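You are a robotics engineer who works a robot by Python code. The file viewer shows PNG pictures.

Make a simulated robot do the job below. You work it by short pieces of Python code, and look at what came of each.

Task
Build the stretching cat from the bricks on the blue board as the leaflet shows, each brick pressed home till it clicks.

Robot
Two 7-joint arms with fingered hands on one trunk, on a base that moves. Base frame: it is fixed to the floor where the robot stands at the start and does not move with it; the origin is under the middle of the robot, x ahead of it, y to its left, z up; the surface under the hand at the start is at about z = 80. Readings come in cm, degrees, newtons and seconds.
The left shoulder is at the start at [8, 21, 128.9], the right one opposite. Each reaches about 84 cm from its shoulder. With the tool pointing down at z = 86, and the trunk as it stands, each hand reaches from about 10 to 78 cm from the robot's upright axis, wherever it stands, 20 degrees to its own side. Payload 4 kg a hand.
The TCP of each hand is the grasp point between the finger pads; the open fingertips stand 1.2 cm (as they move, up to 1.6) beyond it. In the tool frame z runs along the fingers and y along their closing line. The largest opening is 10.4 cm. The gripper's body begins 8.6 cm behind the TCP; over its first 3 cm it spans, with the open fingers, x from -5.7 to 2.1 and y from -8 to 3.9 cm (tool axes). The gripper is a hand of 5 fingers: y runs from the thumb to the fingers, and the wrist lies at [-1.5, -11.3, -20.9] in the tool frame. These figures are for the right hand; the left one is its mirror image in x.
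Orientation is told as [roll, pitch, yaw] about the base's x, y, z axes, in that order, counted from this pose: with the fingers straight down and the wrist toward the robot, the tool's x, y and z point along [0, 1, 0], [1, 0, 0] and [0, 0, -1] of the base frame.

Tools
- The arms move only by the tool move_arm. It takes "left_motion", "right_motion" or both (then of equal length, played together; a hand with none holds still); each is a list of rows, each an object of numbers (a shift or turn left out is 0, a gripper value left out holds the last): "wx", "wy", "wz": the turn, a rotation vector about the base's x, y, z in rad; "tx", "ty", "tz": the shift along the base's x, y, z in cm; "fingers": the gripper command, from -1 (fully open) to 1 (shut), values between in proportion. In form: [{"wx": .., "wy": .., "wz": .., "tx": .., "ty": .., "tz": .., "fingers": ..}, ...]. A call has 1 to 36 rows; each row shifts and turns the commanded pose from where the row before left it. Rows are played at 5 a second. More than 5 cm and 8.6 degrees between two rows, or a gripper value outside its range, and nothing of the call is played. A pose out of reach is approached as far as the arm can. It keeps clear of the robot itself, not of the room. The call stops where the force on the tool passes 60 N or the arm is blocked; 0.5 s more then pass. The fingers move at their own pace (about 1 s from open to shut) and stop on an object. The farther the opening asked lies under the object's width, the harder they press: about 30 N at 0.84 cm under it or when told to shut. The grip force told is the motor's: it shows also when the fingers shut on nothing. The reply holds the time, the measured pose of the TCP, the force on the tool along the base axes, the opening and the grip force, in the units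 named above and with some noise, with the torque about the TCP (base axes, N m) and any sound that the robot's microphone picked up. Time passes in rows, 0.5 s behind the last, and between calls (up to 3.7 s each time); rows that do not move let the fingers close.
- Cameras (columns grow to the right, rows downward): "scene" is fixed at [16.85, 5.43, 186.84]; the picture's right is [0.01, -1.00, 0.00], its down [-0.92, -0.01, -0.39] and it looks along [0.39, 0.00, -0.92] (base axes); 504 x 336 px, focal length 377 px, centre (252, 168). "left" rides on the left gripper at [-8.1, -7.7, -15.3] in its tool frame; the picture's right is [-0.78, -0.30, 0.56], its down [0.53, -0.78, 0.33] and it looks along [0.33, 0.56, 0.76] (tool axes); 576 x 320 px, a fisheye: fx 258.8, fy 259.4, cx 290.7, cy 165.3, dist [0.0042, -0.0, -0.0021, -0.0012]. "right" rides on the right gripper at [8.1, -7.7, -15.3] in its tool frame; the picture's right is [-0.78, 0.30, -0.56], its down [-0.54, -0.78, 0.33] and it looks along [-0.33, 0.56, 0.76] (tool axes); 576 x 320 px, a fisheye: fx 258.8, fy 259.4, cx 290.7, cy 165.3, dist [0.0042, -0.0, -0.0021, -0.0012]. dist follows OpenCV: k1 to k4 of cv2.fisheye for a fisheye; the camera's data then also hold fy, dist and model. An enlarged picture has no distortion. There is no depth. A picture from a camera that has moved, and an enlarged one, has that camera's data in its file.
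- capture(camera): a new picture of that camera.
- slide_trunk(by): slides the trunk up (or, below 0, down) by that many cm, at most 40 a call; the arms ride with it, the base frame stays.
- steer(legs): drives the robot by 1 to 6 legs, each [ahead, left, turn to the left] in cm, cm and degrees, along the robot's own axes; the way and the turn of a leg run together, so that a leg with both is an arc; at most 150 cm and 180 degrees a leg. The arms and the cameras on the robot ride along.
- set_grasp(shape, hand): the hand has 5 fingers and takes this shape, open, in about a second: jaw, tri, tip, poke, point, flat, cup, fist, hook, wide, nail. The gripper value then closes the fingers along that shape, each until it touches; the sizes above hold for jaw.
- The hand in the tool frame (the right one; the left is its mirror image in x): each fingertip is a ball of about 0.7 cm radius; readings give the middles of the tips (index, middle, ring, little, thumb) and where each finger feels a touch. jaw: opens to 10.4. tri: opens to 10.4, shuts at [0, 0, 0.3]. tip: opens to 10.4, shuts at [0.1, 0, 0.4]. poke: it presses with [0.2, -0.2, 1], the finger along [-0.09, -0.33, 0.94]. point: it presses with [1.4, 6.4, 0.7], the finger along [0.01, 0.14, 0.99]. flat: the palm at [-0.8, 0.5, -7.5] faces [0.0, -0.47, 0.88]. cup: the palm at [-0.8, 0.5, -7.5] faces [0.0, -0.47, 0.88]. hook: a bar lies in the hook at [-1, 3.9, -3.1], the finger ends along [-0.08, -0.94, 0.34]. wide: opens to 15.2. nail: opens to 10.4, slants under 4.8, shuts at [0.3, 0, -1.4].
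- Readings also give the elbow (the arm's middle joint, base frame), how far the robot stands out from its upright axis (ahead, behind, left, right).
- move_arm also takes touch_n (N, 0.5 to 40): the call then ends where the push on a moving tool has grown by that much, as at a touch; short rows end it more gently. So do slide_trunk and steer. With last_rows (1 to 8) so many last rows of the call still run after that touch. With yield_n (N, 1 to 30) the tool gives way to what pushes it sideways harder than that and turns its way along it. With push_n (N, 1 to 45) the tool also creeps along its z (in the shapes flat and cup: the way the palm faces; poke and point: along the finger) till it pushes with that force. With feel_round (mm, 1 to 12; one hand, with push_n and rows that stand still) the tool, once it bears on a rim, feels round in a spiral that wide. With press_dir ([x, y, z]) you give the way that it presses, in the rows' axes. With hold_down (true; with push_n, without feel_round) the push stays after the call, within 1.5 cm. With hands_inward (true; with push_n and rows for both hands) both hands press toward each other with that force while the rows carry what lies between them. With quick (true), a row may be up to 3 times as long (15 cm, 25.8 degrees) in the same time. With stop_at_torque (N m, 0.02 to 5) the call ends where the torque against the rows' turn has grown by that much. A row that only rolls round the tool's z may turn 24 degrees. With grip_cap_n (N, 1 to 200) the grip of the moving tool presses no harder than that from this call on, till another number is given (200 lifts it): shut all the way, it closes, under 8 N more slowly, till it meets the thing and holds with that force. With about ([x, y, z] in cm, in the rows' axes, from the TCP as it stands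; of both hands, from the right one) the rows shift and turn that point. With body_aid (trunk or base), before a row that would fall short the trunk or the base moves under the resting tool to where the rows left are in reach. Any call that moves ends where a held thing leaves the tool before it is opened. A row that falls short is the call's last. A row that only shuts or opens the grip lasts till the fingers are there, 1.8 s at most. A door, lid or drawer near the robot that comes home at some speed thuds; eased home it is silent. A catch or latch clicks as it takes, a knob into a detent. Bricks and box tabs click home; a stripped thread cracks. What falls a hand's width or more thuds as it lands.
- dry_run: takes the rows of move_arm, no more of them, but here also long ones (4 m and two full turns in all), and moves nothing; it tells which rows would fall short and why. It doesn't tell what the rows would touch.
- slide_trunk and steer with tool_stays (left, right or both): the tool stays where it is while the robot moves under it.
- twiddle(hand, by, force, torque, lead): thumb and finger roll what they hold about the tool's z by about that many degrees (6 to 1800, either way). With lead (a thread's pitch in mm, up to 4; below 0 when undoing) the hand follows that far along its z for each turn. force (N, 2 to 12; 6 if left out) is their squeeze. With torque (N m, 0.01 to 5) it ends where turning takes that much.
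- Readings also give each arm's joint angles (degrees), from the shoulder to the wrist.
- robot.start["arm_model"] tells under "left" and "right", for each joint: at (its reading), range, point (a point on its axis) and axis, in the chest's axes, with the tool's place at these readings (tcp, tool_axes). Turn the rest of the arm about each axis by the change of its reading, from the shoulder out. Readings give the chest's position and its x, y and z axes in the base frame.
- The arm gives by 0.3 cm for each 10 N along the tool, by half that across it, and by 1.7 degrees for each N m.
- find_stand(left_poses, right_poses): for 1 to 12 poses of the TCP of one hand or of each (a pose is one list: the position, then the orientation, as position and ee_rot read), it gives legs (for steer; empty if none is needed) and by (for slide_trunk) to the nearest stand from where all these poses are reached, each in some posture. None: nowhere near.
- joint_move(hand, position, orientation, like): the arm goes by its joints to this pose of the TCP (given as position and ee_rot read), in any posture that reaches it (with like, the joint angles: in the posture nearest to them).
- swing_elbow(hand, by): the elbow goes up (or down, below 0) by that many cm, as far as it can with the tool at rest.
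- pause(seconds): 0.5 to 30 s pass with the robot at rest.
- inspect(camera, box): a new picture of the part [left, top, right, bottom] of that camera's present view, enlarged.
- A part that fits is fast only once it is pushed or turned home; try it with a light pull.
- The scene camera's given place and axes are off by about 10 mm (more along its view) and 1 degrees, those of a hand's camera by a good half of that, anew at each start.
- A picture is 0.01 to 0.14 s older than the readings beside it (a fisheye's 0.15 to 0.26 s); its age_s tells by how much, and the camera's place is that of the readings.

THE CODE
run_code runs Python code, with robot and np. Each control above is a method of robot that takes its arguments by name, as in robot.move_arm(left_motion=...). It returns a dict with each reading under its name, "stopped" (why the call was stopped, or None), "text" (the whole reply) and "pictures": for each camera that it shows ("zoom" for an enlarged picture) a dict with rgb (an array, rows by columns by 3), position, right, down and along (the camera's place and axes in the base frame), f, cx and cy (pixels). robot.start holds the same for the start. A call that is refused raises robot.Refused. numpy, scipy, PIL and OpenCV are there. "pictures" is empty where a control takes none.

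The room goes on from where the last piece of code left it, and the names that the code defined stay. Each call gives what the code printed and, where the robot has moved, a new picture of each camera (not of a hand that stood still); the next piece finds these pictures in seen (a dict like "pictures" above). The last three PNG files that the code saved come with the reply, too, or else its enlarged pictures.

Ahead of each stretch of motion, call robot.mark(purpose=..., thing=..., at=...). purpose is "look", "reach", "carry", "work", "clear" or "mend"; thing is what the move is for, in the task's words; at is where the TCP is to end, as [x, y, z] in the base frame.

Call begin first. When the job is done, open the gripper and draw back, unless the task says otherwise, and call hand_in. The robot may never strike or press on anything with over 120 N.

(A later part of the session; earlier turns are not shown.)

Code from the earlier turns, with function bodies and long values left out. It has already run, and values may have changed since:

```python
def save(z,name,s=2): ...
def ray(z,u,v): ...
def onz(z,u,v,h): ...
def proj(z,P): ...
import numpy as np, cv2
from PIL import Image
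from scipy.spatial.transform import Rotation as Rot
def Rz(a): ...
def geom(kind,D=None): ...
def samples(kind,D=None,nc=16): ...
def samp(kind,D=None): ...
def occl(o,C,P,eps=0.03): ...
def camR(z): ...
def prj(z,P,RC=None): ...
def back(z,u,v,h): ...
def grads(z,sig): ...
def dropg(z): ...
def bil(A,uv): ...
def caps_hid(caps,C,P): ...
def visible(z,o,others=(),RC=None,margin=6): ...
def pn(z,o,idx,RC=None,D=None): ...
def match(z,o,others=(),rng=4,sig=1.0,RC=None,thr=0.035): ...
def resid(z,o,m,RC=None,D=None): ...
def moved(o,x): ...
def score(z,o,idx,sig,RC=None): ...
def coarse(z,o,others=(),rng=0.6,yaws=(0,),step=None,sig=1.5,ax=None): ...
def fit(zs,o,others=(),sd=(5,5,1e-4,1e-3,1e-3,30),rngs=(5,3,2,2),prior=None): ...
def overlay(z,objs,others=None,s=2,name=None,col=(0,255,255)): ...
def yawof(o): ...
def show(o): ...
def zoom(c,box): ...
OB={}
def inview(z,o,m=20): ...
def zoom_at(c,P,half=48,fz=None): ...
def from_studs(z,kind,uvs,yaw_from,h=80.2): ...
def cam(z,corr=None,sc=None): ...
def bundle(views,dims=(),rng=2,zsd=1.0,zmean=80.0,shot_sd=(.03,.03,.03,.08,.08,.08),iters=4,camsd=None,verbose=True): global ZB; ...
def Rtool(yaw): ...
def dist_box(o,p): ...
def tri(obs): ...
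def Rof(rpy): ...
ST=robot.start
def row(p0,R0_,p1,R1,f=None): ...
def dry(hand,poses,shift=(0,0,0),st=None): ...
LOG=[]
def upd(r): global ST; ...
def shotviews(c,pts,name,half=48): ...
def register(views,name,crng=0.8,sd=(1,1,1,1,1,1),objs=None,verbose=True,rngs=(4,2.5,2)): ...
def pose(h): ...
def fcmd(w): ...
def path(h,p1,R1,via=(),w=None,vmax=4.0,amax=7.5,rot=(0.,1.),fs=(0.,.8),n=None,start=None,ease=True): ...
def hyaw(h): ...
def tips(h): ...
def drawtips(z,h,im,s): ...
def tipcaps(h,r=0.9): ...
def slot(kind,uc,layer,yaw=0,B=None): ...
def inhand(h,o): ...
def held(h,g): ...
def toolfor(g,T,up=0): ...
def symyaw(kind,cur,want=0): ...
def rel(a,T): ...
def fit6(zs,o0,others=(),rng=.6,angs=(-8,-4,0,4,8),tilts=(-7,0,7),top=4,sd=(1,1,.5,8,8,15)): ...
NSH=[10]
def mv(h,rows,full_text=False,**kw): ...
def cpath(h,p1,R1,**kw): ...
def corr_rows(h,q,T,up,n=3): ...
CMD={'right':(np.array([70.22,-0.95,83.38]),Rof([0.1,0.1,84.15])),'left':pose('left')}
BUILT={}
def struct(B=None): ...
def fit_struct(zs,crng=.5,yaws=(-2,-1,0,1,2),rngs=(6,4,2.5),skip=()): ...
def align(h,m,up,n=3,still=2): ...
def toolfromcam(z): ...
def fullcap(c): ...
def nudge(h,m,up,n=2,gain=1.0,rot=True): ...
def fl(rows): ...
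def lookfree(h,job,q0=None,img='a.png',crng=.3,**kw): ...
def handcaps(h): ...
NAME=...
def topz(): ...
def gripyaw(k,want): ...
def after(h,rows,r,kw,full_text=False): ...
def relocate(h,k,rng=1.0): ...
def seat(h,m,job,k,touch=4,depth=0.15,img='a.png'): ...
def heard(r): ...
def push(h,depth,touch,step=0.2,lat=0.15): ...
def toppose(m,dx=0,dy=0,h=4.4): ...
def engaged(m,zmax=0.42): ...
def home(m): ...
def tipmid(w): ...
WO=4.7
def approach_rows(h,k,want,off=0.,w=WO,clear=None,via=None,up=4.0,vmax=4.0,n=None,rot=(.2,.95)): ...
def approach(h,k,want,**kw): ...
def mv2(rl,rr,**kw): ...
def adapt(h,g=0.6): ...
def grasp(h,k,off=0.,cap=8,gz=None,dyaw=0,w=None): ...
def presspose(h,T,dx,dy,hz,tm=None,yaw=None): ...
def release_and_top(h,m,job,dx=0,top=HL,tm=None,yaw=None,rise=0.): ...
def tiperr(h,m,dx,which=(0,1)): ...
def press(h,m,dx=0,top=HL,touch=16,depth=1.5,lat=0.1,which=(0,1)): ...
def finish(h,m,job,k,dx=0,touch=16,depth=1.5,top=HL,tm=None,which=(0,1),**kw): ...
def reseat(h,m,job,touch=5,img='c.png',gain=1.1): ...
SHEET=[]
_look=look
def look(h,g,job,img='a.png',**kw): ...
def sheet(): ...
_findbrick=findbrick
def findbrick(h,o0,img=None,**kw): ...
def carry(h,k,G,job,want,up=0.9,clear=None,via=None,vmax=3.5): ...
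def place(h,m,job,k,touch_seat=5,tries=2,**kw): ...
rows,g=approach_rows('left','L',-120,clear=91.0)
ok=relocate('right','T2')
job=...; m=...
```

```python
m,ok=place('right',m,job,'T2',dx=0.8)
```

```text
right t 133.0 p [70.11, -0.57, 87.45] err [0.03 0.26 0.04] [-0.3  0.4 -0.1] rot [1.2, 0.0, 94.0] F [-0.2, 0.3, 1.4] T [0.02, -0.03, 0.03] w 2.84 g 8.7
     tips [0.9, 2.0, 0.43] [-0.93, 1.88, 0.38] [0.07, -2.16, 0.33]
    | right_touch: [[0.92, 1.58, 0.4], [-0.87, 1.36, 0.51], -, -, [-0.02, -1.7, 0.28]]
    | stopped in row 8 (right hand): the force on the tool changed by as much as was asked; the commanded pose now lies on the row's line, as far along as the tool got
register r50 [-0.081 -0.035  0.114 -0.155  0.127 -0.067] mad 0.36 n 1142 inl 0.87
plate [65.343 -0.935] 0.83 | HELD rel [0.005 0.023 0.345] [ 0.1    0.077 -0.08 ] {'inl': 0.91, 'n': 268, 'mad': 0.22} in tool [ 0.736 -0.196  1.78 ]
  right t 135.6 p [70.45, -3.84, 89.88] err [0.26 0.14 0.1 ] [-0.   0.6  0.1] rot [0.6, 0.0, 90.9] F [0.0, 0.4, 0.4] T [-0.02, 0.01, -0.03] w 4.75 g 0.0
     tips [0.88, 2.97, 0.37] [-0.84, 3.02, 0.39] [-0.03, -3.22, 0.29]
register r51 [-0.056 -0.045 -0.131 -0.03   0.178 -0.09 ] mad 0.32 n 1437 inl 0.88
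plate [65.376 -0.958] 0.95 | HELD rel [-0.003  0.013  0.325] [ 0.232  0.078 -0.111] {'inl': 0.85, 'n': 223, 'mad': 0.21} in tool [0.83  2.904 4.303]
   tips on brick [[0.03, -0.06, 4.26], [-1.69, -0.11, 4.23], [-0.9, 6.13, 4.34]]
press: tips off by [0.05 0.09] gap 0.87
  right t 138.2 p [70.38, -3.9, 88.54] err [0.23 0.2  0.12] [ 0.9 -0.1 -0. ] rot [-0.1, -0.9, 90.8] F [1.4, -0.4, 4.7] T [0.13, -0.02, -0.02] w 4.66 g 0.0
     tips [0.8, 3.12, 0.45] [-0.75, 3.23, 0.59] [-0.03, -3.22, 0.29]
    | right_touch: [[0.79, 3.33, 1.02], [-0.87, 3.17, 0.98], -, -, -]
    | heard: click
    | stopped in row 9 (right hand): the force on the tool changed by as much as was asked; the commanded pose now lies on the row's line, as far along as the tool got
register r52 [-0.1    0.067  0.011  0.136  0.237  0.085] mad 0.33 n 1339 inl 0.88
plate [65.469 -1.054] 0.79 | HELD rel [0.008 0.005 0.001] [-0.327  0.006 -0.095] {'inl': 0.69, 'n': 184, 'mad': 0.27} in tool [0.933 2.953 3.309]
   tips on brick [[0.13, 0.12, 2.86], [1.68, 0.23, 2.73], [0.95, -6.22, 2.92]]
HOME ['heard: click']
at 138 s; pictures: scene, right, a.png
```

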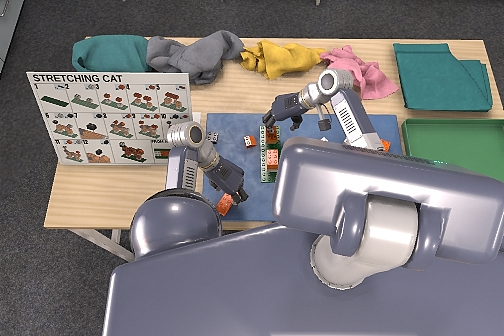

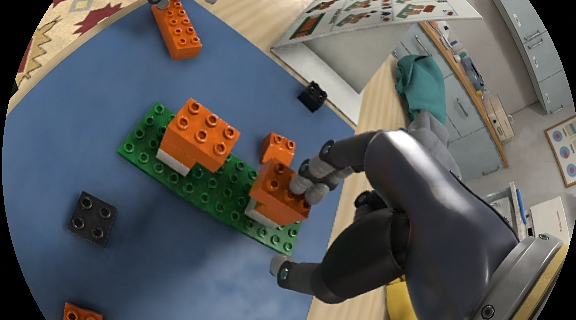

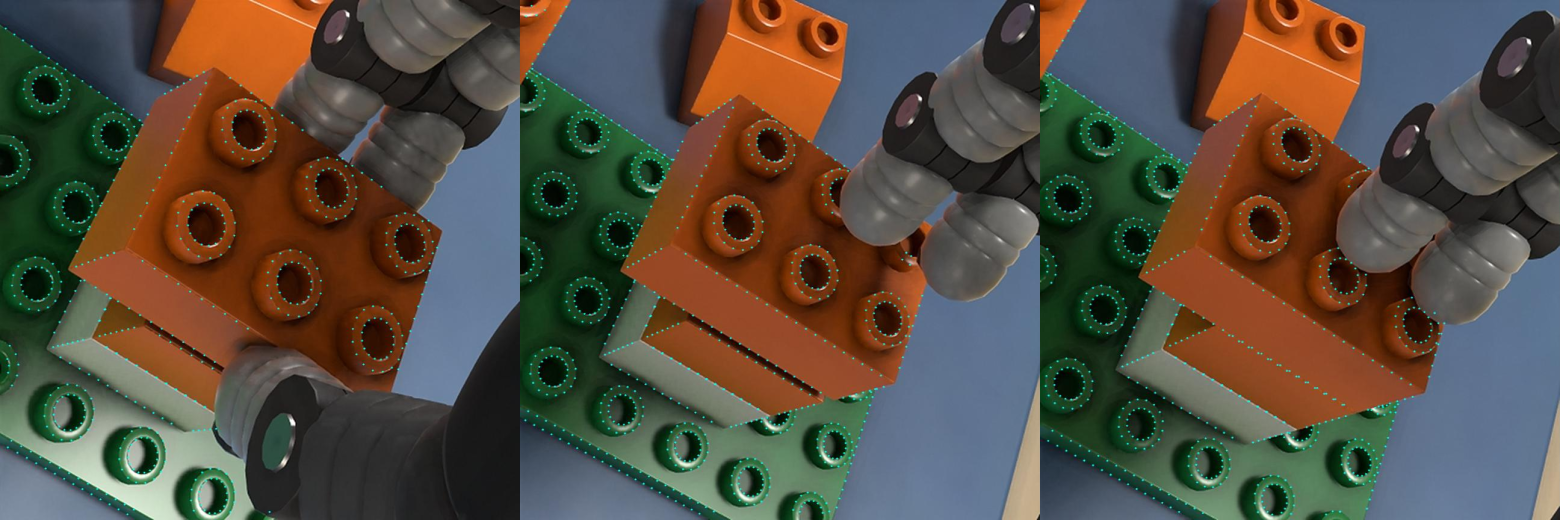

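```python
SHEET.clear()
# white 2x2 for u=9,10: the supported row is the far one, so grip a little toward that side
def off_for(k,want_pick,want_place,dX):
    """offset along the brick's own x that ends up at dX along the plate; turns the stored brick so that its x runs across the closing line"""
    o=OB[k];y=gripyaw(k,want_pick)
    if o['kind'] in('22','pl'):OB[k]=o=dict(o,R=Rz(y-90))
    return dX*np.sign(np.cos(np.radians(yawof(o)+want_place-y)))
offW2=off_for('W2',41,90,0.35);print(offW2)
okr=approach('right','W2',41,off=offW2,clear=91.0);adapt('right',.5)
ok=relocate('left','L')
if ok:
    G=grasp('left','L')
    job=('26',5.5,3,0)
    p0=CMD['left'][0];T=slot(*job)
    m=carry('left','L',G,job,-90,via=[p0+[0,0,6.5],np.array([57,6.5,92.3]),np.r_[T['t'][:2],92.2]])
```

```text
0.35
  right t 140.9 p [68.45, -17.48, 86.74] err [0.03 0.13 0.08] [0.2 0.7 0.1] rot [0.6, 0.4, 41.4] F [0.4, -0.2, -0.2] T [-0.02, 0.02, -0.04] w 4.81 g 0.1
     tips [0.91, 3.15, 0.34] [-0.88, 3.16, 0.43] [-0.03, -3.22, 0.29]
found 22 t=[ 68.047 -17.454  80.763] rpy=[  0.     0.   -48.87] 0.64 {'inl': 0.86, 'n': 206, 'mad': 0.4}
moved by [-0.14 -0.11  0.  ] -0.1
found 26 t=[50.259 11.741 80.763] rpy=[ -0.    -0.   -31.91] 0.55 {'inl': 0.93, 'n': 485, 'mad': 0.24}
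moved by [-0.08 -0.12  0.  ] -0.0
  left t 143.5 p [50.08, 11.87, 82.57] err [-0.23  0.04 -0.09] [-0.   0.5  0.5] rot [-0.4, -0.3, -121.4] F [0.7, -1.0, 0.0] T [0.0, 0.0, 0.0] w 2.75 g 7.8
     tips [-0.77, 2.06, 0.35] [0.97, 2.13, 0.45] [0.0, -2.31, 0.3]
    | left_mean force: [-0.16, -0.14, 0.06]
    | left_touch: [[-0.75, 1.59, 0.42], [0.97, 1.5, 0.45], -, -, [0.08, -1.74, 0.24]]
  left t 146.5 p [65.41, -1.41, 89.7] err [-0.06  0.02 -0.18] [-0.   0.4  0.6] rot [-0.4, 0.0, -88.6] F [-0.1, 1.0, 0.9] T [0.03, -0.02, 0.05] w 2.57 g 8.1
     tips [-0.84, 1.9, 0.43] [0.83, 2.0, 0.33] [0.15, -2.19, 0.22]
    | left_mean force: [-0.27, -0.21, -0.2]
    | left_touch: [[-0.78, 1.4, 0.41], [0.94, 1.53, 0.35], -, -, [0.08, -1.71, 0.34]]
register l53 [ 0.032  0.031 -0.104  0.118 -0.154 -0.003] mad 0.36 n 1699 inl 0.85
plate [65.436 -0.886] 0.81 | HELD rel [ 0.065 -0.427  0.799] [ 1.085 -2.21   0.004] {'inl': 0.77, 'n': 334, 'mad': 0.22} in tool [ 0.13  -0.09   1.804]
at 147 s; pictures: scene, right, left, a.png
```

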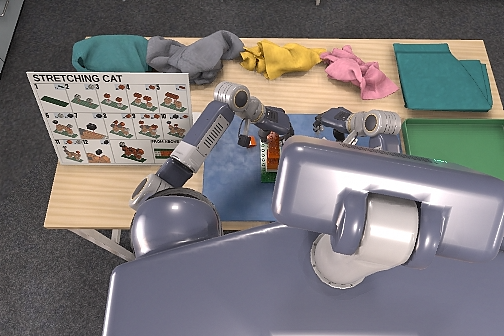

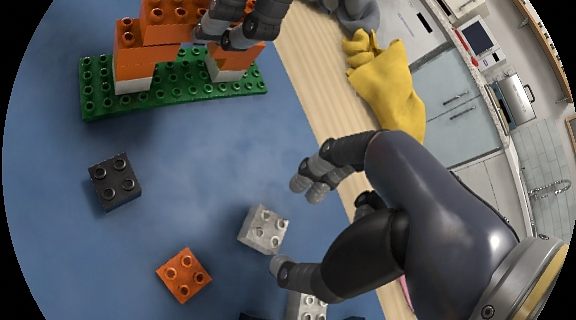

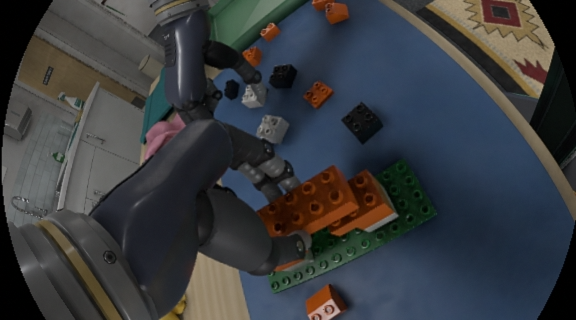

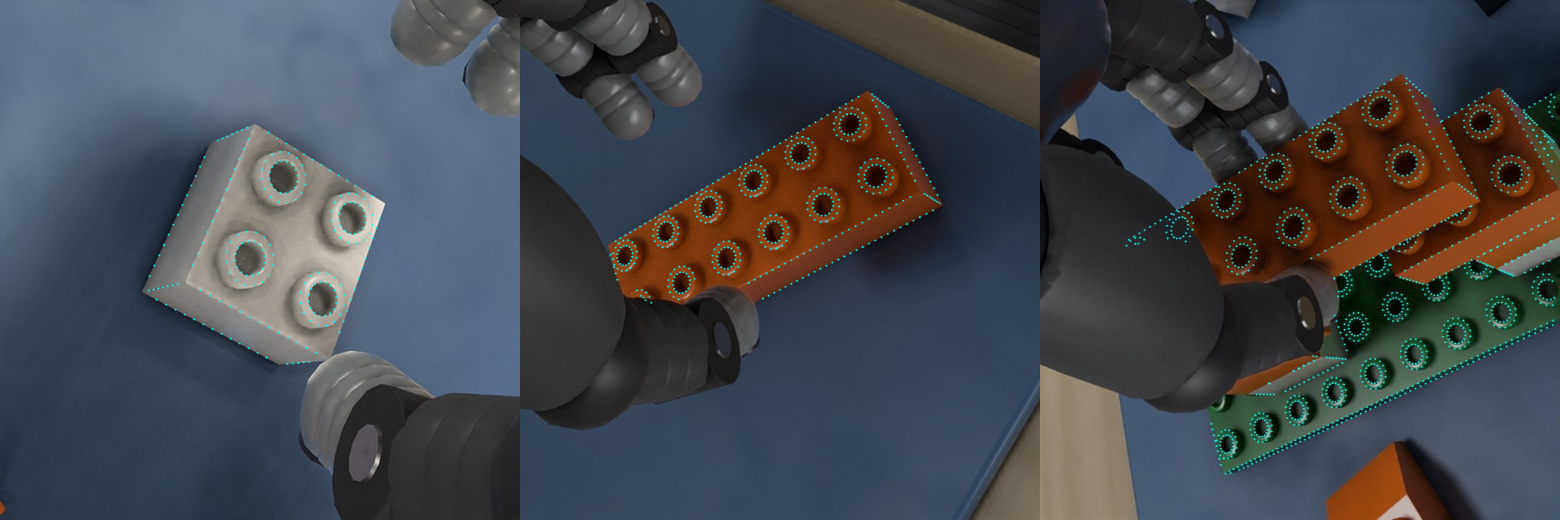

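```python
print(ST['left_elbow'])
m,ok=place('left',m,job,'L',touch_seat=7,touch=26,depth=2.0)
```

```text
[42.28, 27.39, 105.23]
  left t 148.3 p [65.37, -1.03, 89.36] err [-0.1  -0.06  0.25] [-0.3  0.6  0.7] rot [-2.8, -1.4, -88.5] F [-0.1, 0.0, 6.2] T [0.05, -0.03, -0.04] w 2.61 g 7.7
     tips [-0.84, 1.9, 0.43] [0.95, 2.06, 0.39] [0.15, -2.19, 0.22]
    | left_touch: [[-0.82, 1.44, 0.44], [0.93, 1.49, 0.42], -, -, [0.12, -1.71, 0.27]]
register l54 [ 0.077  0.008  0.015  0.002 -0.168  0.007] mad 0.34 n 1650 inl 0.85
plate [65.374 -0.906] 0.97 | HELD rel [ 0.064 -0.031  0.411] [ 0.425 -0.064 -1.423] {'inl': 0.77, 'n': 339, 'mad': 0.23} in tool [ 0.162 -0.13   1.736]
  left t 152.2 p [65.18, 2.2, 91.57] err [-0.05  0.03 -0.04] [-0.4  0.3  0.5] rot [-0.3, -0.4, -88.5] F [0.0, 0.2, 0.9] T [0.0, -0.02, -0.02] w 4.67 g 0.0
     tips [-0.82, 3.12, 0.4] [0.92, 3.09, 0.37] [0.01, -3.07, 0.27]
register l55 [ 0.044  0.043 -0.166  0.136 -0.196  0.022] mad 0.29 n 1783 inl 0.84
plate [65.463 -0.901] 0.73 | HELD rel [0.014 0.01  0.362] [-0.075 -0.285  0.3  ] {'inl': 0.8, 'n': 401, 'mad': 0.24} in tool [0.264 3.036 4.148]
   tips on brick [[-1.05, -0.05, 4.12], [0.69, 0.01, 4.14], [-0.31, 6.16, 4.17]]
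press: tips off by [-0.17 -0.03] gap 0.72
  left t 155.2 p [65.34, 2.32, 90.54] err [-0.03  0.07  0.14] [-2.8 -0.3  0.6] rot [0.2, -2.8, -88.4] F [0.4, 2.4, 4.6] T [-0.15, -0.03, 0.04] w 4.65 g 0.1
     tips [-0.75, 3.14, 0.44] [0.83, 3.07, 0.44] [0.01, -3.07, 0.27]
    | left_touch: [[-0.68, 3.44, 0.98], [0.92, 3.33, 1.01], -, -, -]
    | heard: click
    | stopped in row 12 (left hand): the force on the tool changed by as much as was asked; the commanded pose now lies on the row's line, as far along as the tool got
register l56 [ 0.021  0.127 -0.108  0.289 -0.113 -0.08 ] mad 0.3 n 1666 inl 0.82
plate [65.5   -0.969] 0.74 | HELD rel [ 0.017 -0.006 -0.026] [ 0.527 -0.351  0.331] {'inl': 0.72, 'n': 360, 'mad': 0.32} in tool [-0.132  3.007  3.462]
   tips on brick [[-0.62, 0.02, 3.0], [0.96, 0.11, 3.0], [0.06, 6.24, 2.83]]
HOME ['heard: click']
at 155 s; pictures: scene, left, a.png
```

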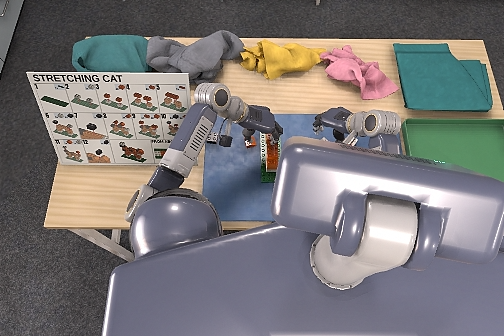

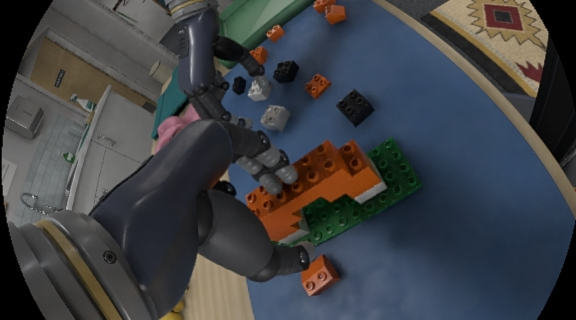

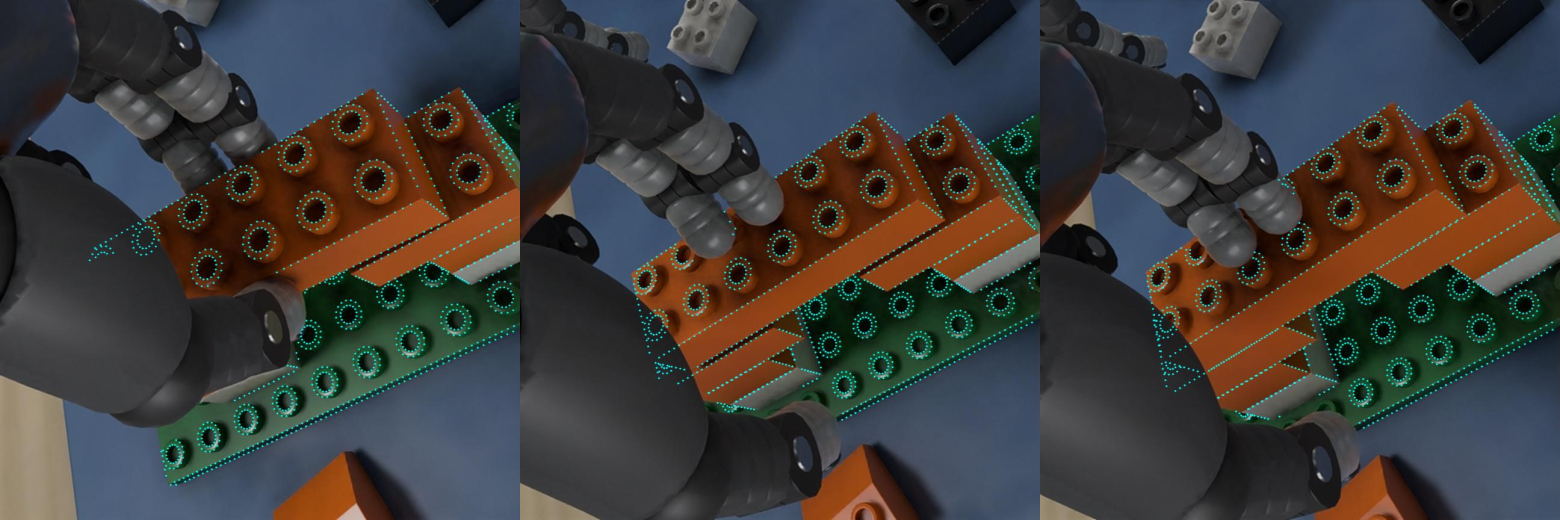

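```python
SHEET.clear()
robot.mark(purpose='clear',thing=NAME['L'],at=[61,14,96])
p0=CMD['left'][0]
r=mv('left',cpath('left',np.array([61,14,96.]),Rtool(-10),via=[p0+[0,0,3.5]],rot=(.15,1))+[{}]);adapt('left',.5)
print(ST['left_elbow'],ST['left_joint angles'])
def survey(h,pts,name='b.png',half=60,over=True):
    fullcap(h);zs=[zoom_at(h,p,half) for p in pts];NSH[0]+=1;nm=h[0]+str(NSH[0])
    for z in zs:z['shot']=nm;z['caps']=handcaps(h);z['present']=['B']+list(BUILT)
    B=fit_struct(zs,crng=.4);S_=struct(B);register([(z,z['present']) for z in zs],nm,crng=0,objs=S_,sd=(.2,.2,.2,.15,.15,.15),rngs=(5,3,2,2))
    for k in BUILT:
        q,info=fit(zs,S_[k],list(S_.values()),sd=(.3,.3,.3,3,3,3),rngs=(4,2,2))
        if info:d,a=rel(q,S_[k]);print(k,d.round(2),a.round(1),info)
    Image.fromarray(np.hstack([z['rgb'] for z in zs])).save(name);return B
B=survey('right',[[62,-1,86],[69,-1,86]],half=50)
```

```text
left t 159.0 p [61.05, 13.99, 95.85] err [ 0.05 -0.01 -0.15] [-0.4 -2.1  0.5] rot [0.0, -2.1, -9.5] F [-0.3, 0.0, 0.8] T [0.02, 0.0, 0.02] w 4.72 g 0.1
     tips [-0.75, 3.14, 0.44] [0.95, 3.05, 0.37] [0.01, -3.07, 0.27]
[24.85, 12.04, 99.16] [74.7, -7.5, -66.8, 124.1, 5.5, -83.9, -18.7]
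register r57 [-0.14  -0.114  0.065 -0.174  0.209 -0.012] mad 0.26 n 2455 inl 0.9
W1 [-0.02 -0.03  0.03] [-0.6  0.4 -0.2] {'inl': 0.97, 'n': 62, 'mad': 0.17}
W4 [-0.   -0.02  0.02] [-0.5  0.1 -0.2] {'inl': 0.99, 'n': 73, 'mad': 0.16}
O2 [0.01 0.   0.  ] [ 0.1 -0.4 -0.2] {'inl': 0.74, 'n': 36, 'mad': 0.16}
O1 [0.   0.01 0.  ] [0.6 0.1 0. ] {'inl': 0.86, 'n': 50, 'mad': 0.18}
T1 [ 0.   -0.01  0.01] [-0.1 -0.1 -0.1] {'inl': 0.85, 'n': 161, 'mad': 0.25}
T2 [0.01 0.02 0.  ] [ 0.2 -0.1  0.1] {'inl': 0.77, 'n': 67, 'mad': 0.23}
L [0.01 0.01 0.  ] [ 0.2 -0.1  0. ] {'inl': 0.96, 'n': 664, 'mad': 0.18}
at 159 s; pictures: scene, left, b.png
```

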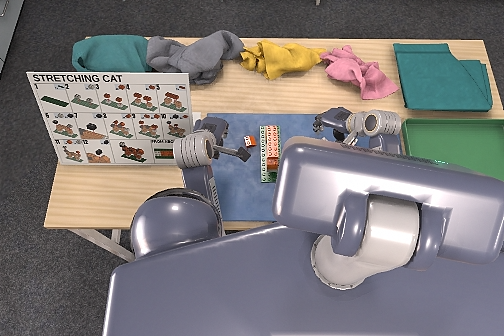

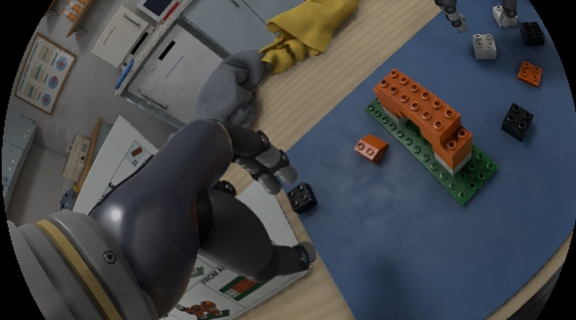

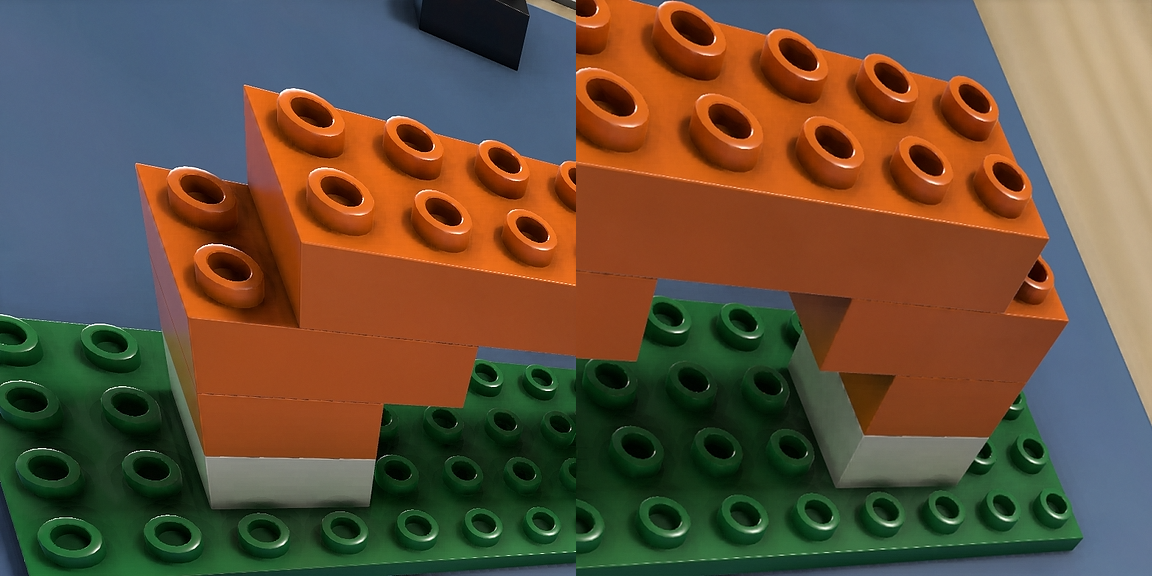

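```python
SHEET.clear()
def adapt(h,g=0.6):
    r=LOG[-1];e=np.array(r[h+'_position'])-CMD[h][0];w=Rot.from_matrix(Rof(r[h+'_ee_rot'])@CMD[h][1].T).as_rotvec()
    CMD[h]=(CMD[h][0]+g*e,Rot.from_rotvec(w*0.85).as_matrix()@CMD[h][1])
adapt('left',0);adapt('right',0.2)
def carry(h,k,G,job,want,up=0.9,clear=None,via=None,vmax=3.5,sx=0.,**kw):
    T=slot(*job);cur=yawof(held(h,G))+want-hyaw(h);T=dict(T,R=T['R']@Rz(symyaw(G['kind'],cur-yawof(T))))
    p1,R1=toolfor(G,T,up);p1=p1+OB['B']['R'][:,0]*sx;p0=CMD[h][0];zc=clear or p1[2]+2.2
    if via is None: via=[np.r_[p0[:2],max(p0[2]+4.0,zc-3.0)],np.r_[(p0[:2]+p1[:2])/2,zc+.6],np.r_[p1[:2],zc]]
    robot.mark(purpose='carry',thing=NAME[k[0]],at=toolfor(G,T)[0].tolist())
    rows=cpath(h,p1,R1,via=via,rot=(.15,.8),vmax=vmax)
    r=mv(h,rows+[{},{},{}])
    return look(h,G,job,crng=.5,tilts=(-4,0,4),angs=(-6,-3,0,3,6),**kw)
ok=relocate('right','W2')
if ok:
    G=grasp('right','W2',off=offW2)
    job=('22',9.5,3,0)
    m=carry('right','W2',G,job,90,sx=-0.55,clear=92.6)
```

```text
found 22 t=[ 68.215 -17.377  80.763] rpy=[  0.    -0.   -48.74] 0.64 {'inl': 0.8, 'n': 203, 'mad': 0.44}
moved by [0.07 0.   0.  ] 0.1
  right t 161.6 p [68.3, -17.55, 82.73] err [-0.1   0.09  0.07] [0.2 0.2 0. ] rot [0.3, 0.0, 41.3] F [0.4, -0.7, -0.3] T [-0.05, 0.01, -0.01] w 2.91 g 7.9
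     tips [0.85, 1.93, 0.41] [-0.88, 1.89, 0.41] [0.05, -2.38, 0.21]
    | right_mean force: [0.35, 0.11, 0.18]
    | right_touch: [[0.95, 1.53, 0.41], [-0.73, 1.38, 0.33], -, -, [-0.02, -1.71, 0.28]]
  right t 165.1 p [59.13, -0.58, 89.84] err [ 0.23  0.09 -0.04] [0.1 0.1 0.1] rot [0.1, -0.1, 90.8] F [0.1, -0.9, 0.3] T [0.03, -0.01, 0.02] w 2.78 g 7.9
     tips [0.78, 2.05, 0.37] [-0.88, 1.89, 0.41] [0.0, -2.32, 0.37]
    | right_mean force: [-0.18, 0.07, -0.24]
    | right_touch: [[0.9, 1.55, 0.45], [-0.93, 1.42, 0.4], -, -, [-0.1, -1.8, 0.32]]
register r58 [-0.014  0.01   0.026  0.002  0.022 -0.004] mad 0.43 n 1059 inl 0.8
plate [65.504 -1.08 ] 0.84 | HELD rel [-0.318  0.211  0.821] [-0.366 -1.585 -3.504] {'inl': 0.85, 'n': 188, 'mad': 0.23} in tool [ 0.276 -0.275  1.753]
at 165 s; pictures: scene, right, a.png
```

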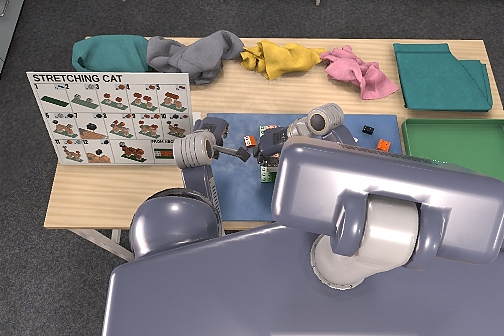

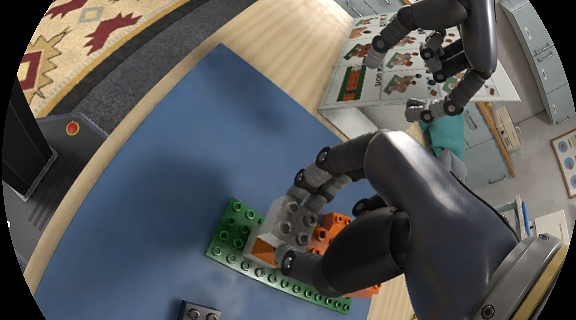

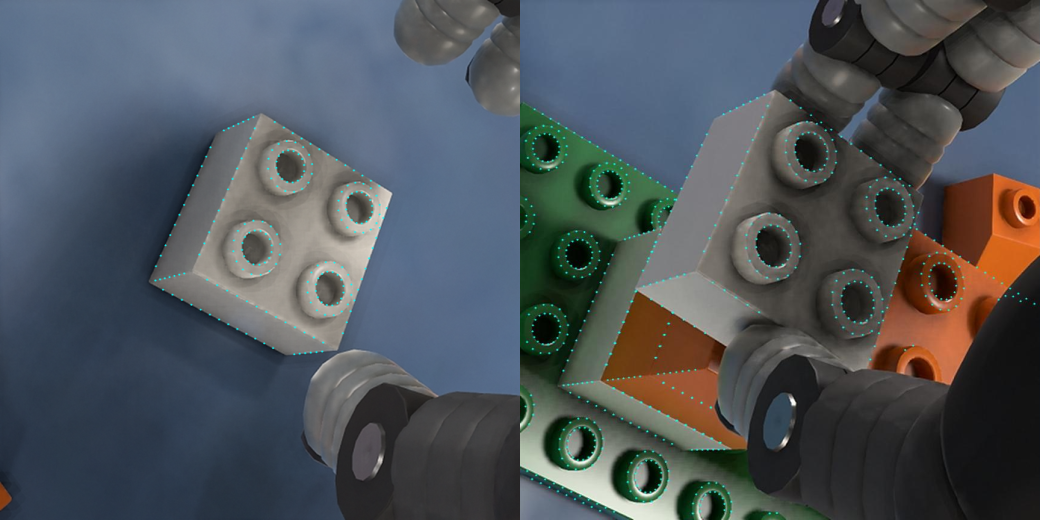

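```python
SHEET.clear()
m=seat('right',m,job,'W2',touch=4,depth=0.02)
if not engaged(m) and np.hypot(*m['d'][:2])<.45: m=reseat('right',m,job,touch=4)
print(engaged(m))
```

```text
right t 167.3 p [59.29, -0.76, 89.21] err [0.04 0.11 0.05] [ 0.1 -0.1  0.1] rot [1.5, -0.6, 94.3] F [-0.9, 0.4, 1.8] T [-0.02, -0.01, -0.01] w 2.82 g 7.7
     tips [0.79, 1.91, 0.38] [-0.87, 1.78, 0.39] [0.0, -2.32, 0.37]
    | right_touch: [[0.92, 1.36, 0.38], [-0.86, 1.26, 0.32], -, -, [-0.11, -1.74, 0.3]]
    | stopped in row 8 (right hand): the force on the tool changed by as much as was asked; the commanded pose now lies on the row's line, as far along as the tool got
register r59 [-0.051  0.018  0.096 -0.028  0.078 -0.024] mad 0.41 n 1079 inl 0.81
plate [65.398 -0.945] 0.9 | HELD rel [ 0.004 -0.009  0.272] [-0.044 -1.933 -0.143] {'inl': 0.8, 'n': 178, 'mad': 0.27} in tool [ 0.244 -0.3    1.718]
True
at 167 s; pictures: scene, right, a.png
```

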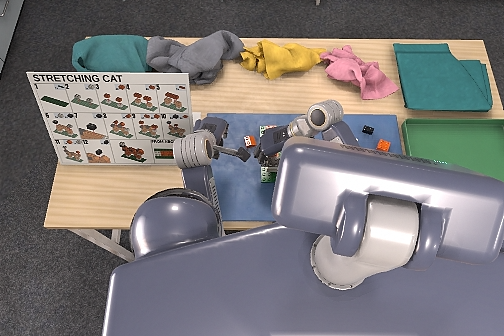

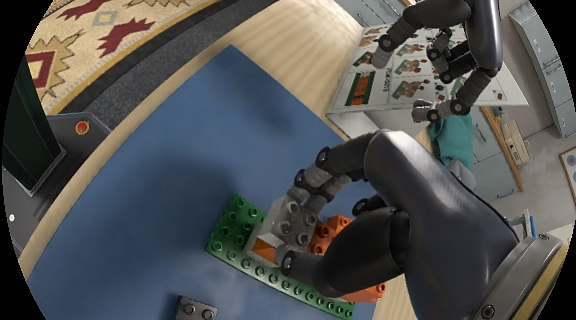

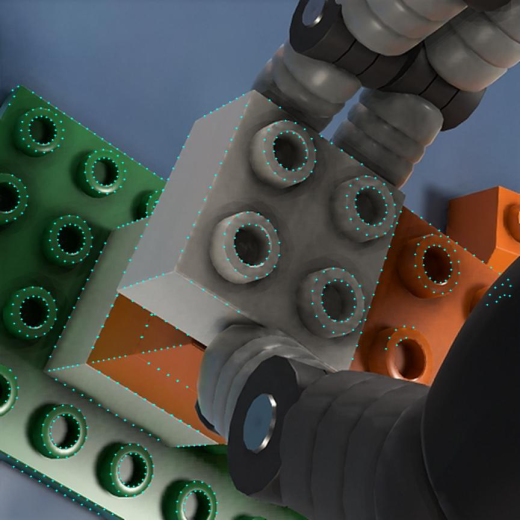

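```python
def grippress(h,m,job,depth=0.8,touch=8,lat=0.12):
    s=1 if h=='right' else -1;n=int(np.ceil(depth/0.15));rows=nudge(h,m,m['d'][2]-depth,n=n,gain=1.0)
    for x in rows:x['ty']-=s*lat*depth/n
    r=mv(h,fl(rows),touch_n=touch)
    return look(h,m['g'],job,crng=.3,tilts=(-4,0,4),angs=(0,)),r
m,r=grippress('right',m,job);print(heard(r),home(m))
```

```text
right t 168.8 p [59.45, -0.87, 88.82] err [0.15 0.09 0.47] [ 0.3 -0.4 -0.2] rot [3.1, -0.9, 94.2] F [-1.4, -0.3, 7.6] T [0.01, -0.05, -0.01] w 2.77 g 7.9
     tips [0.79, 1.91, 0.38] [-0.88, 1.89, 0.33] [0.02, -2.35, 0.21]
    | right_touch: [[0.9, 1.33, 0.31], [-0.81, 1.37, 0.38], -, -, [-0.02, -1.84, 0.17]]
    | heard: click
register r60 [-0.012 -0.05  -0.131 -0.009  0.067 -0.065] mad 0.4 n 1054 inl 0.8
plate [65.488 -1.062] 0.89 | HELD rel [ 0.004 -0.013  0.015] [-0.041 -0.168 -0.047] {'inl': 0.85, 'n': 189, 'mad': 0.25} in tool [ 0.283 -0.281  1.628]
['heard: click'] True
at 169 s; pictures: scene, right, a.png
```

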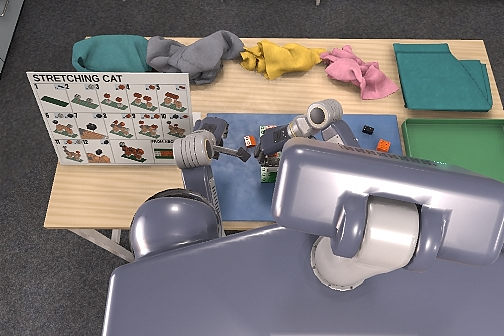

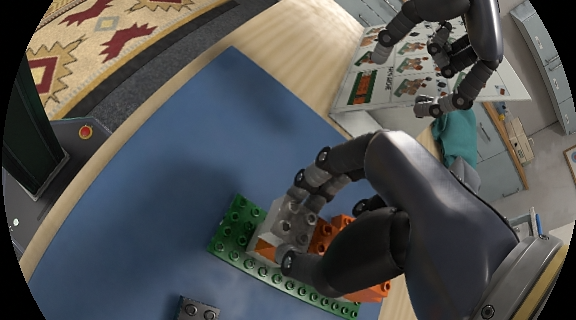

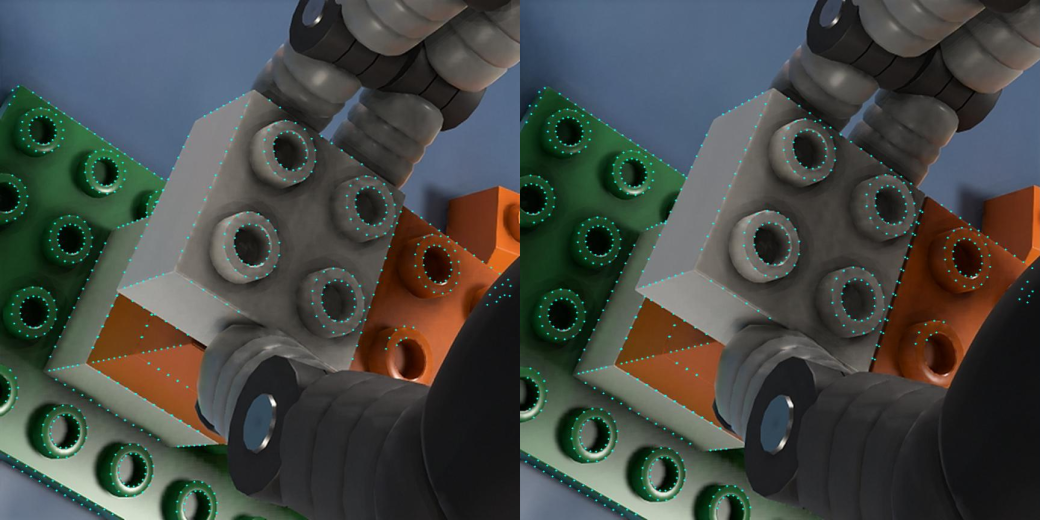

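```python
BUILT['W2']=job;SHEET.clear();GZ=1.8
def release(h,k,unload=None):
    p=pose(h)[0];u=unload if unload is not None else max(0,min(.6,p[2]-CMD[h][0][2]-0.1))
    robot.mark(purpose='clear',thing=NAME[k[0]],at=(p+[0,0,3]).tolist())
    return mv(h,fl(([{'tz':u}] if u>0.05 else [])+[{'fingers':fcmd(WO)}]))
release('right','W2')
off=off_for('K3',95,90,-0.35);p0=CMD['right'][0];g=OB['K3']['t']
ok=approach('right','K3',95,off=off,via=[np.r_[p0[:2],92.6],np.r_[g[:2],92.2]],vmax=3.0);adapt('right',.4)
if ok:
    G=grasp('right','K3',off=off)
    job=('22',1.5,3,0)
    p0=CMD['right'][0];T=slot(*job)
    m=carry('right','K3',G,job,90,sx=0.6,via=[p0+[0,0,4.5],np.array([67,-9,92.5]),np.r_[T['t'][:2]+[0.3,0.3],92.6]])
```

```text
right t 170.5 p [59.51, -0.93, 88.75] err [0.21 0.03 0.18] [ 0.2 -0.4 -0.1] rot [3.1, -0.8, 94.3] F [0.3, 0.1, 0.5] T [-0.03, 0.0, 0.03] w 4.67 g 0.1
     tips [0.93, 3.08, 0.39] [-0.83, 3.01, 0.3] [0.08, -3.28, 0.29]
  right t 172.4 p [57.42, -10.23, 86.78] err [ 0.1  -0.04  0.22] [ 0.1 -0.1 -0.1] rot [-0.1, -0.1, 99.8] F [0.5, -0.2, 0.4] T [0.05, -0.01, 0.01] w 4.67 g 0.1
     tips [0.93, 3.08, 0.39] [-0.83, 3.01, 0.3] [0.08, -3.28, 0.29]
found 22 t=[ 57.729 -10.293  80.763] rpy=[-0.   -0.    9.97] 0.58 {'inl': 0.81, 'n': 198, 'mad': 0.3}
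moved by [ 0.06 -0.16  0.  ] 0.0
  right t 175.2 p [57.45, -10.09, 82.61] err [0.11 0.15 0.05] [0.2 0.1 0. ] rot [0.1, -0.2, 100.0] F [-0.8, -0.2, 0.0] T [0.01, -0.03, -0.02] w 2.62 g 7.4
     tips [0.81, 1.97, 0.38] [-0.85, 1.92, 0.45] [0.01, -2.25, 0.26]
    | right_mean force: [-0.19, 0.13, -0.03]
    | right_touch: [[0.76, 1.54, 0.47], [-0.94, 1.4, 0.35], -, -, [-0.06, -1.72, 0.29]]
  right t 177.9 p [72.26, -0.48, 89.68] err [ 0.13  0.1  -0.1 ] [ 0.1 -0.1  0.1] rot [-0.1, -0.1, 91.0] F [-0.2, -0.2, 0.0] T [-0.02, 0.02, -0.02] w 2.58 g 8.4
     tips [0.77, 1.92, 0.52] [-0.85, 1.92, 0.45] [0.01, -2.25, 0.26]
    | right_mean force: [-0.22, 0.24, -0.35]
    | right_touch: [[0.78, 1.51, 0.4], [-0.91, 1.43, 0.4], -, -, [-0.06, -1.73, 0.35]]
register r61 [-0.022 -0.045 -0.032 -0.097  0.074 -0.076] mad 0.33 n 1222 inl 0.82
plate [65.475 -1.046] 0.88 | HELD rel [0.708 0.133 0.744] [-0.92   0.249 -0.791] {'inl': 0.91, 'n': 182, 'mad': 0.24} in tool [-0.263 -0.266  1.7  ]
at 178 s; pictures: scene, right, a.png
```

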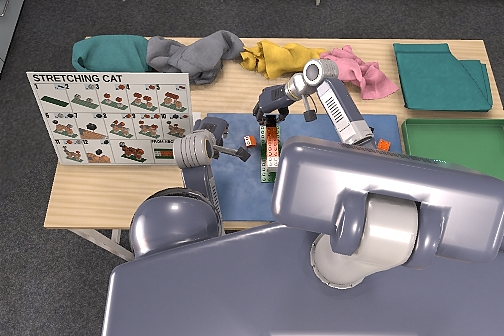

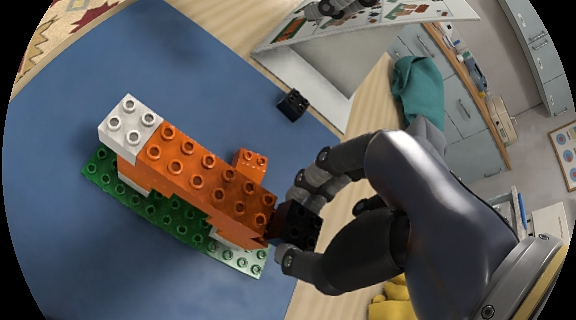

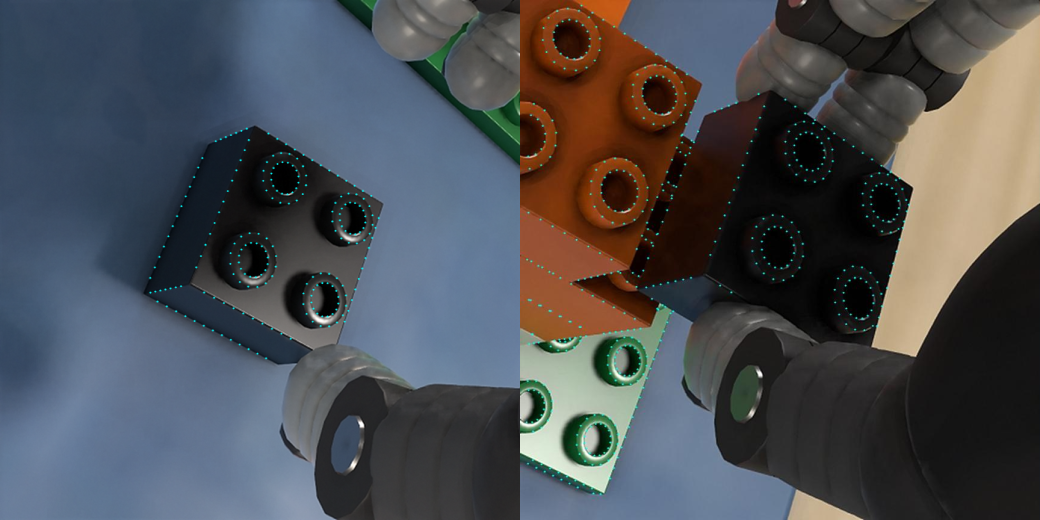

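```python
src=open('lib8.py').read()
src=src[src.index('def look('):].replace('def look(','def _look(').replace("fit6([z0],hq2,**kw)","fit6([z0],hq2,others=[o for k,o in objs.items() if k!='B'],**kw)")
exec(src)
def seat(h,m,job,k,touch=4,depth=0.02,img=None,up=0.62):
    robot.mark(purpose='work',thing=NAME[k[0]],at=toolfor(m['g'],m['T'])[0].tolist())
    n=int(round((up-depth)/0.12));big=np.hypot(*m['d'][:2])>.35
    r=mv(h,fl(nudge(h,m,up,n=3 if big else 2)+[{'tz':-0.12}]*n+[{}]),touch_n=touch)
    m=look(h,m['g'],job,crng=.3,tilts=(0,),angs=(-3,0,3));m['click']=heard(r);return m
def place2(h,m,job,k,touch_seat=4,touch=8,depth=0.8,tries=2):
    SHEET.clear();m=seat(h,m,job,k,touch=touch_seat)
    for i in range(tries):
        if engaged(m) or m['info']['inl']<.55 or np.hypot(*m['d'][:2])>.45:break
        m=reseat(h,m,job,touch=touch_seat)
    if not engaged(m):print('NOT ENGAGED');return m,False
    c=m.get('click')
    if not(c and home(m)):m,r=grippress(h,m,job,depth=depth,touch=touch);c=heard(r)
    ok=bool(c) and home(m)
    if ok:BUILT[k]=job
    print('HOME' if ok else 'CHECK',c);return m,ok
m,ok=place2('right',m,job,'K3')
```

```text
right t 180.4 p [71.51, -0.54, 89.27] err [0.1  0.21 0.  ] [ 0.1  0.3 -0.2] rot [0.0, -1.0, 91.5] F [-0.1, -0.3, 0.1] T [0.0, 0.0, 0.0] w 2.62 g 7.8
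     tips [0.77, 1.92, 0.52] [-0.85, 1.92, 0.45] [-0.12, -2.31, 0.32]
    | right_touch: [[0.76, 1.4, 0.44], [-0.93, 1.39, 0.32], -, -, [-0.11, -1.68, 0.27]]
    | stopped in row 9 (right hand): the force on the tool changed by as much as was asked; the commanded pose now lies on the row's line, as far along as the tool got
register r62 [-0.02  -0.038  0.016 -0.109  0.038 -0.058] mad 0.32 n 1220 inl 0.8
plate [65.471 -0.988] 0.83 | HELD rel [0.014 0.009 0.259] [-0.119  1.151  0.203] {'inl': 0.93, 'n': 170, 'mad': 0.19} in tool [-0.27  -0.28   1.705]
  right t 181.8 p [71.41, -0.6, 88.92] err [0.04 0.26 0.46] [ 0.3  0.2 -0.1] rot [-1.2, -1.3, 91.4] F [0.2, 1.0, 5.8] T [-0.04, 0.05, 0.02] w 2.61 g 7.9
     tips [0.77, 1.92, 0.52] [-0.85, 1.92, 0.45] [-0.12, -2.31, 0.32]
    | right_touch: [[0.75, 1.39, 0.43], [-0.9, 1.39, 0.32], -, -, [-0.08, -1.7, 0.35]]
    | heard: click
register r63 [ 0.031 -0.033 -0.066 -0.02  -0.081 -0.11 ] mad 0.33 n 1237 inl 0.82
plate [65.342 -1.039] 0.91 | HELD rel [0.018 0.014 0.043] [0.756 1.481 0.099] {'inl': 0.9, 'n': 163, 'mad': 0.21} in tool [-0.245 -0.275  1.651]
CHECK ['heard: click']
at 182 s; pictures: scene, right, a.png
```

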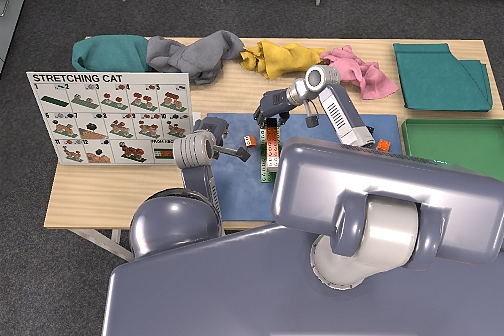

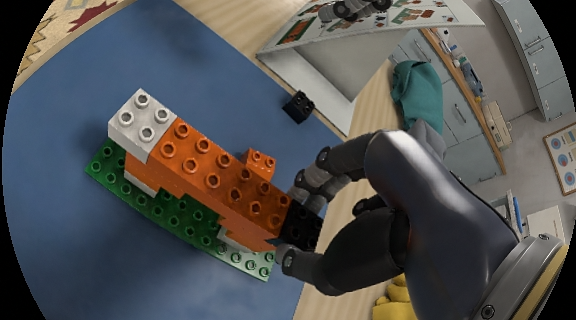

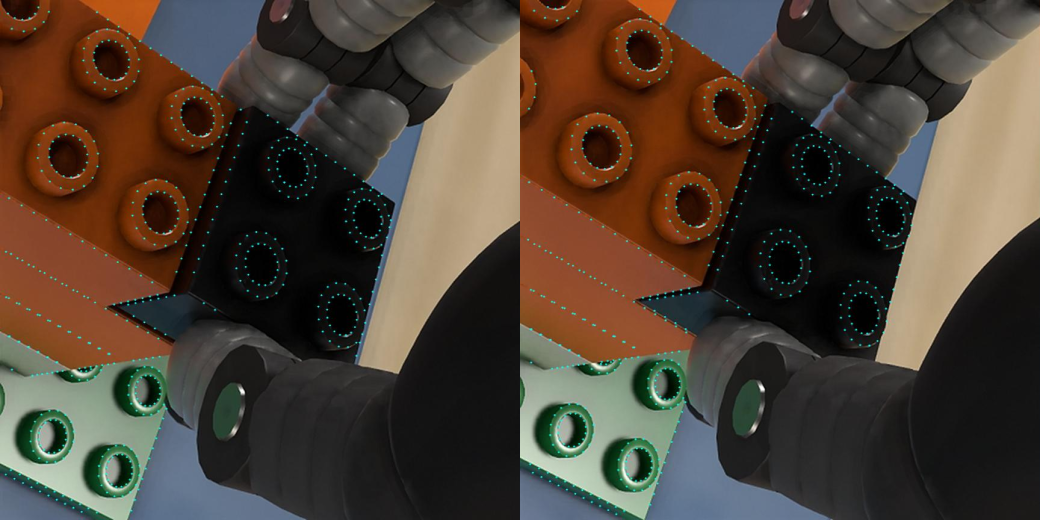

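```python
SHEET.clear()
release('right','K3')
m=lookfree('right',job,q0=slot(*job),tilts=(0,),angs=(0,));print(home(m))
if home(m):
    BUILT['K3']=job
    p0=CMD['right'][0];g=OB['K2']['t']
    ok=approach('right','K2',48,via=[np.r_[p0[:2],92.8],np.r_[(p0[:2]+2*g[:2])/3,91.0],np.r_[g[:2],89]]);adapt('right',.4)
    if ok:
        G=grasp('right','K2',cap=13)
        job=('22',5.5,4,0)
        m=carry('right','K2',G,job,90)
```

```text
right t 183.4 p [71.36, -0.7, 88.62] err [-0.01  0.16 -0.07] [0.2 0.3 0. ] rot [-1.1, -1.2, 91.5] F [-0.4, 0.1, 0.1] T [0.01, 0.01, 0.03] w 4.65 g 0.1
     tips [0.81, 3.03, 0.45] [-0.92, 3.14, 0.45] [0.01, -3.19, 0.37]
register r64 [-0.02  -0.03   0.158 -0.188 -0.019 -0.032] mad 0.35 n 1138 inl 0.8
plate [65.482 -0.905] 0.72 | HELD rel [ 0.004  0.011 -0.01 ] [0.296 0.754 0.14 ] {'inl': 0.92, 'n': 193, 'mad': 0.24} in tool [-0.364 -0.189  1.345]
   tips on brick [[-1.23, 3.2, 0.91], [0.5, 3.33, 0.95], [-0.35, -3.01, 0.91]]
True
  right t 186.2 p [63.78, -25.12, 86.67] err [0.1  0.13 0.11] [ 0.1 -0.1 -0.1] rot [0.0, -0.2, 47.5] F [0.1, 0.6, -0.2] T [-0.02, -0.02, -0.01] w 4.61 g 0.1
     tips [0.81, 3.03, 0.45] [-0.92, 3.14, 0.45] [0.01, -3.19, 0.37]
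found 22 t=[ 63.783 -25.421  80.763] rpy=[ -0.    -0.   -42.26] 0.51 {'inl': 0.81, 'n': 194, 'mad': 0.38}
moved by [ 0.1  -0.17  0.  ] 0.1
  right t 189.0 p [63.76, -25.25, 82.44] err [ 0.05  0.05 -0.12] [ 0.1 -0.1 -0.2] rot [0.0, -0.2, 47.5] F [-0.7, -0.2, -0.2] T [0.02, 0.0, 0.01] w 2.68 g 13.0
     tips [0.8, 1.96, 0.43] [-0.94, 2.04, 0.41] [-0.01, -2.23, 0.36]
    | right_mean force: [0.05, 0.22, 0.12]
    | right_touch: [[0.85, 1.52, 0.36], [-0.85, 1.49, 0.39], -, -, [-0.06, -1.68, 0.27]]
  right t 192.3 p [65.63, -0.38, 91.68] err [ 0.15  0.14 -0.02] [-0.1  0.2 -0.5] rot [0.2, 0.1, 90.2] F [-0.5, -0.2, -0.1] T [0.02, 0.01, 0.02] w 2.55 g 13.2
     tips [0.83, 1.92, 0.42] [-0.92, 1.9, 0.35] [-0.01, -2.23, 0.36]
    | right_mean force: [-0.3, -0.1, 0.14]
    | right_touch: [[0.89, 1.42, 0.42], [-0.88, 1.53, 0.38], -, -, [-0.02, -1.72, 0.34]]
register r65 [-0.048 -0.05   0.06  -0.149  0.067 -0.082] mad 0.38 n 1526 inl 0.82
plate [65.404 -0.953] 0.77 | HELD rel [0.19  0.335 0.978] [-1.073  0.253 -2.074] {'inl': 0.89, 'n': 189, 'mad': 0.24} in tool [ 0.025 -0.237  1.48 ]
at 192 s; pictures: scene, right, a.png
```

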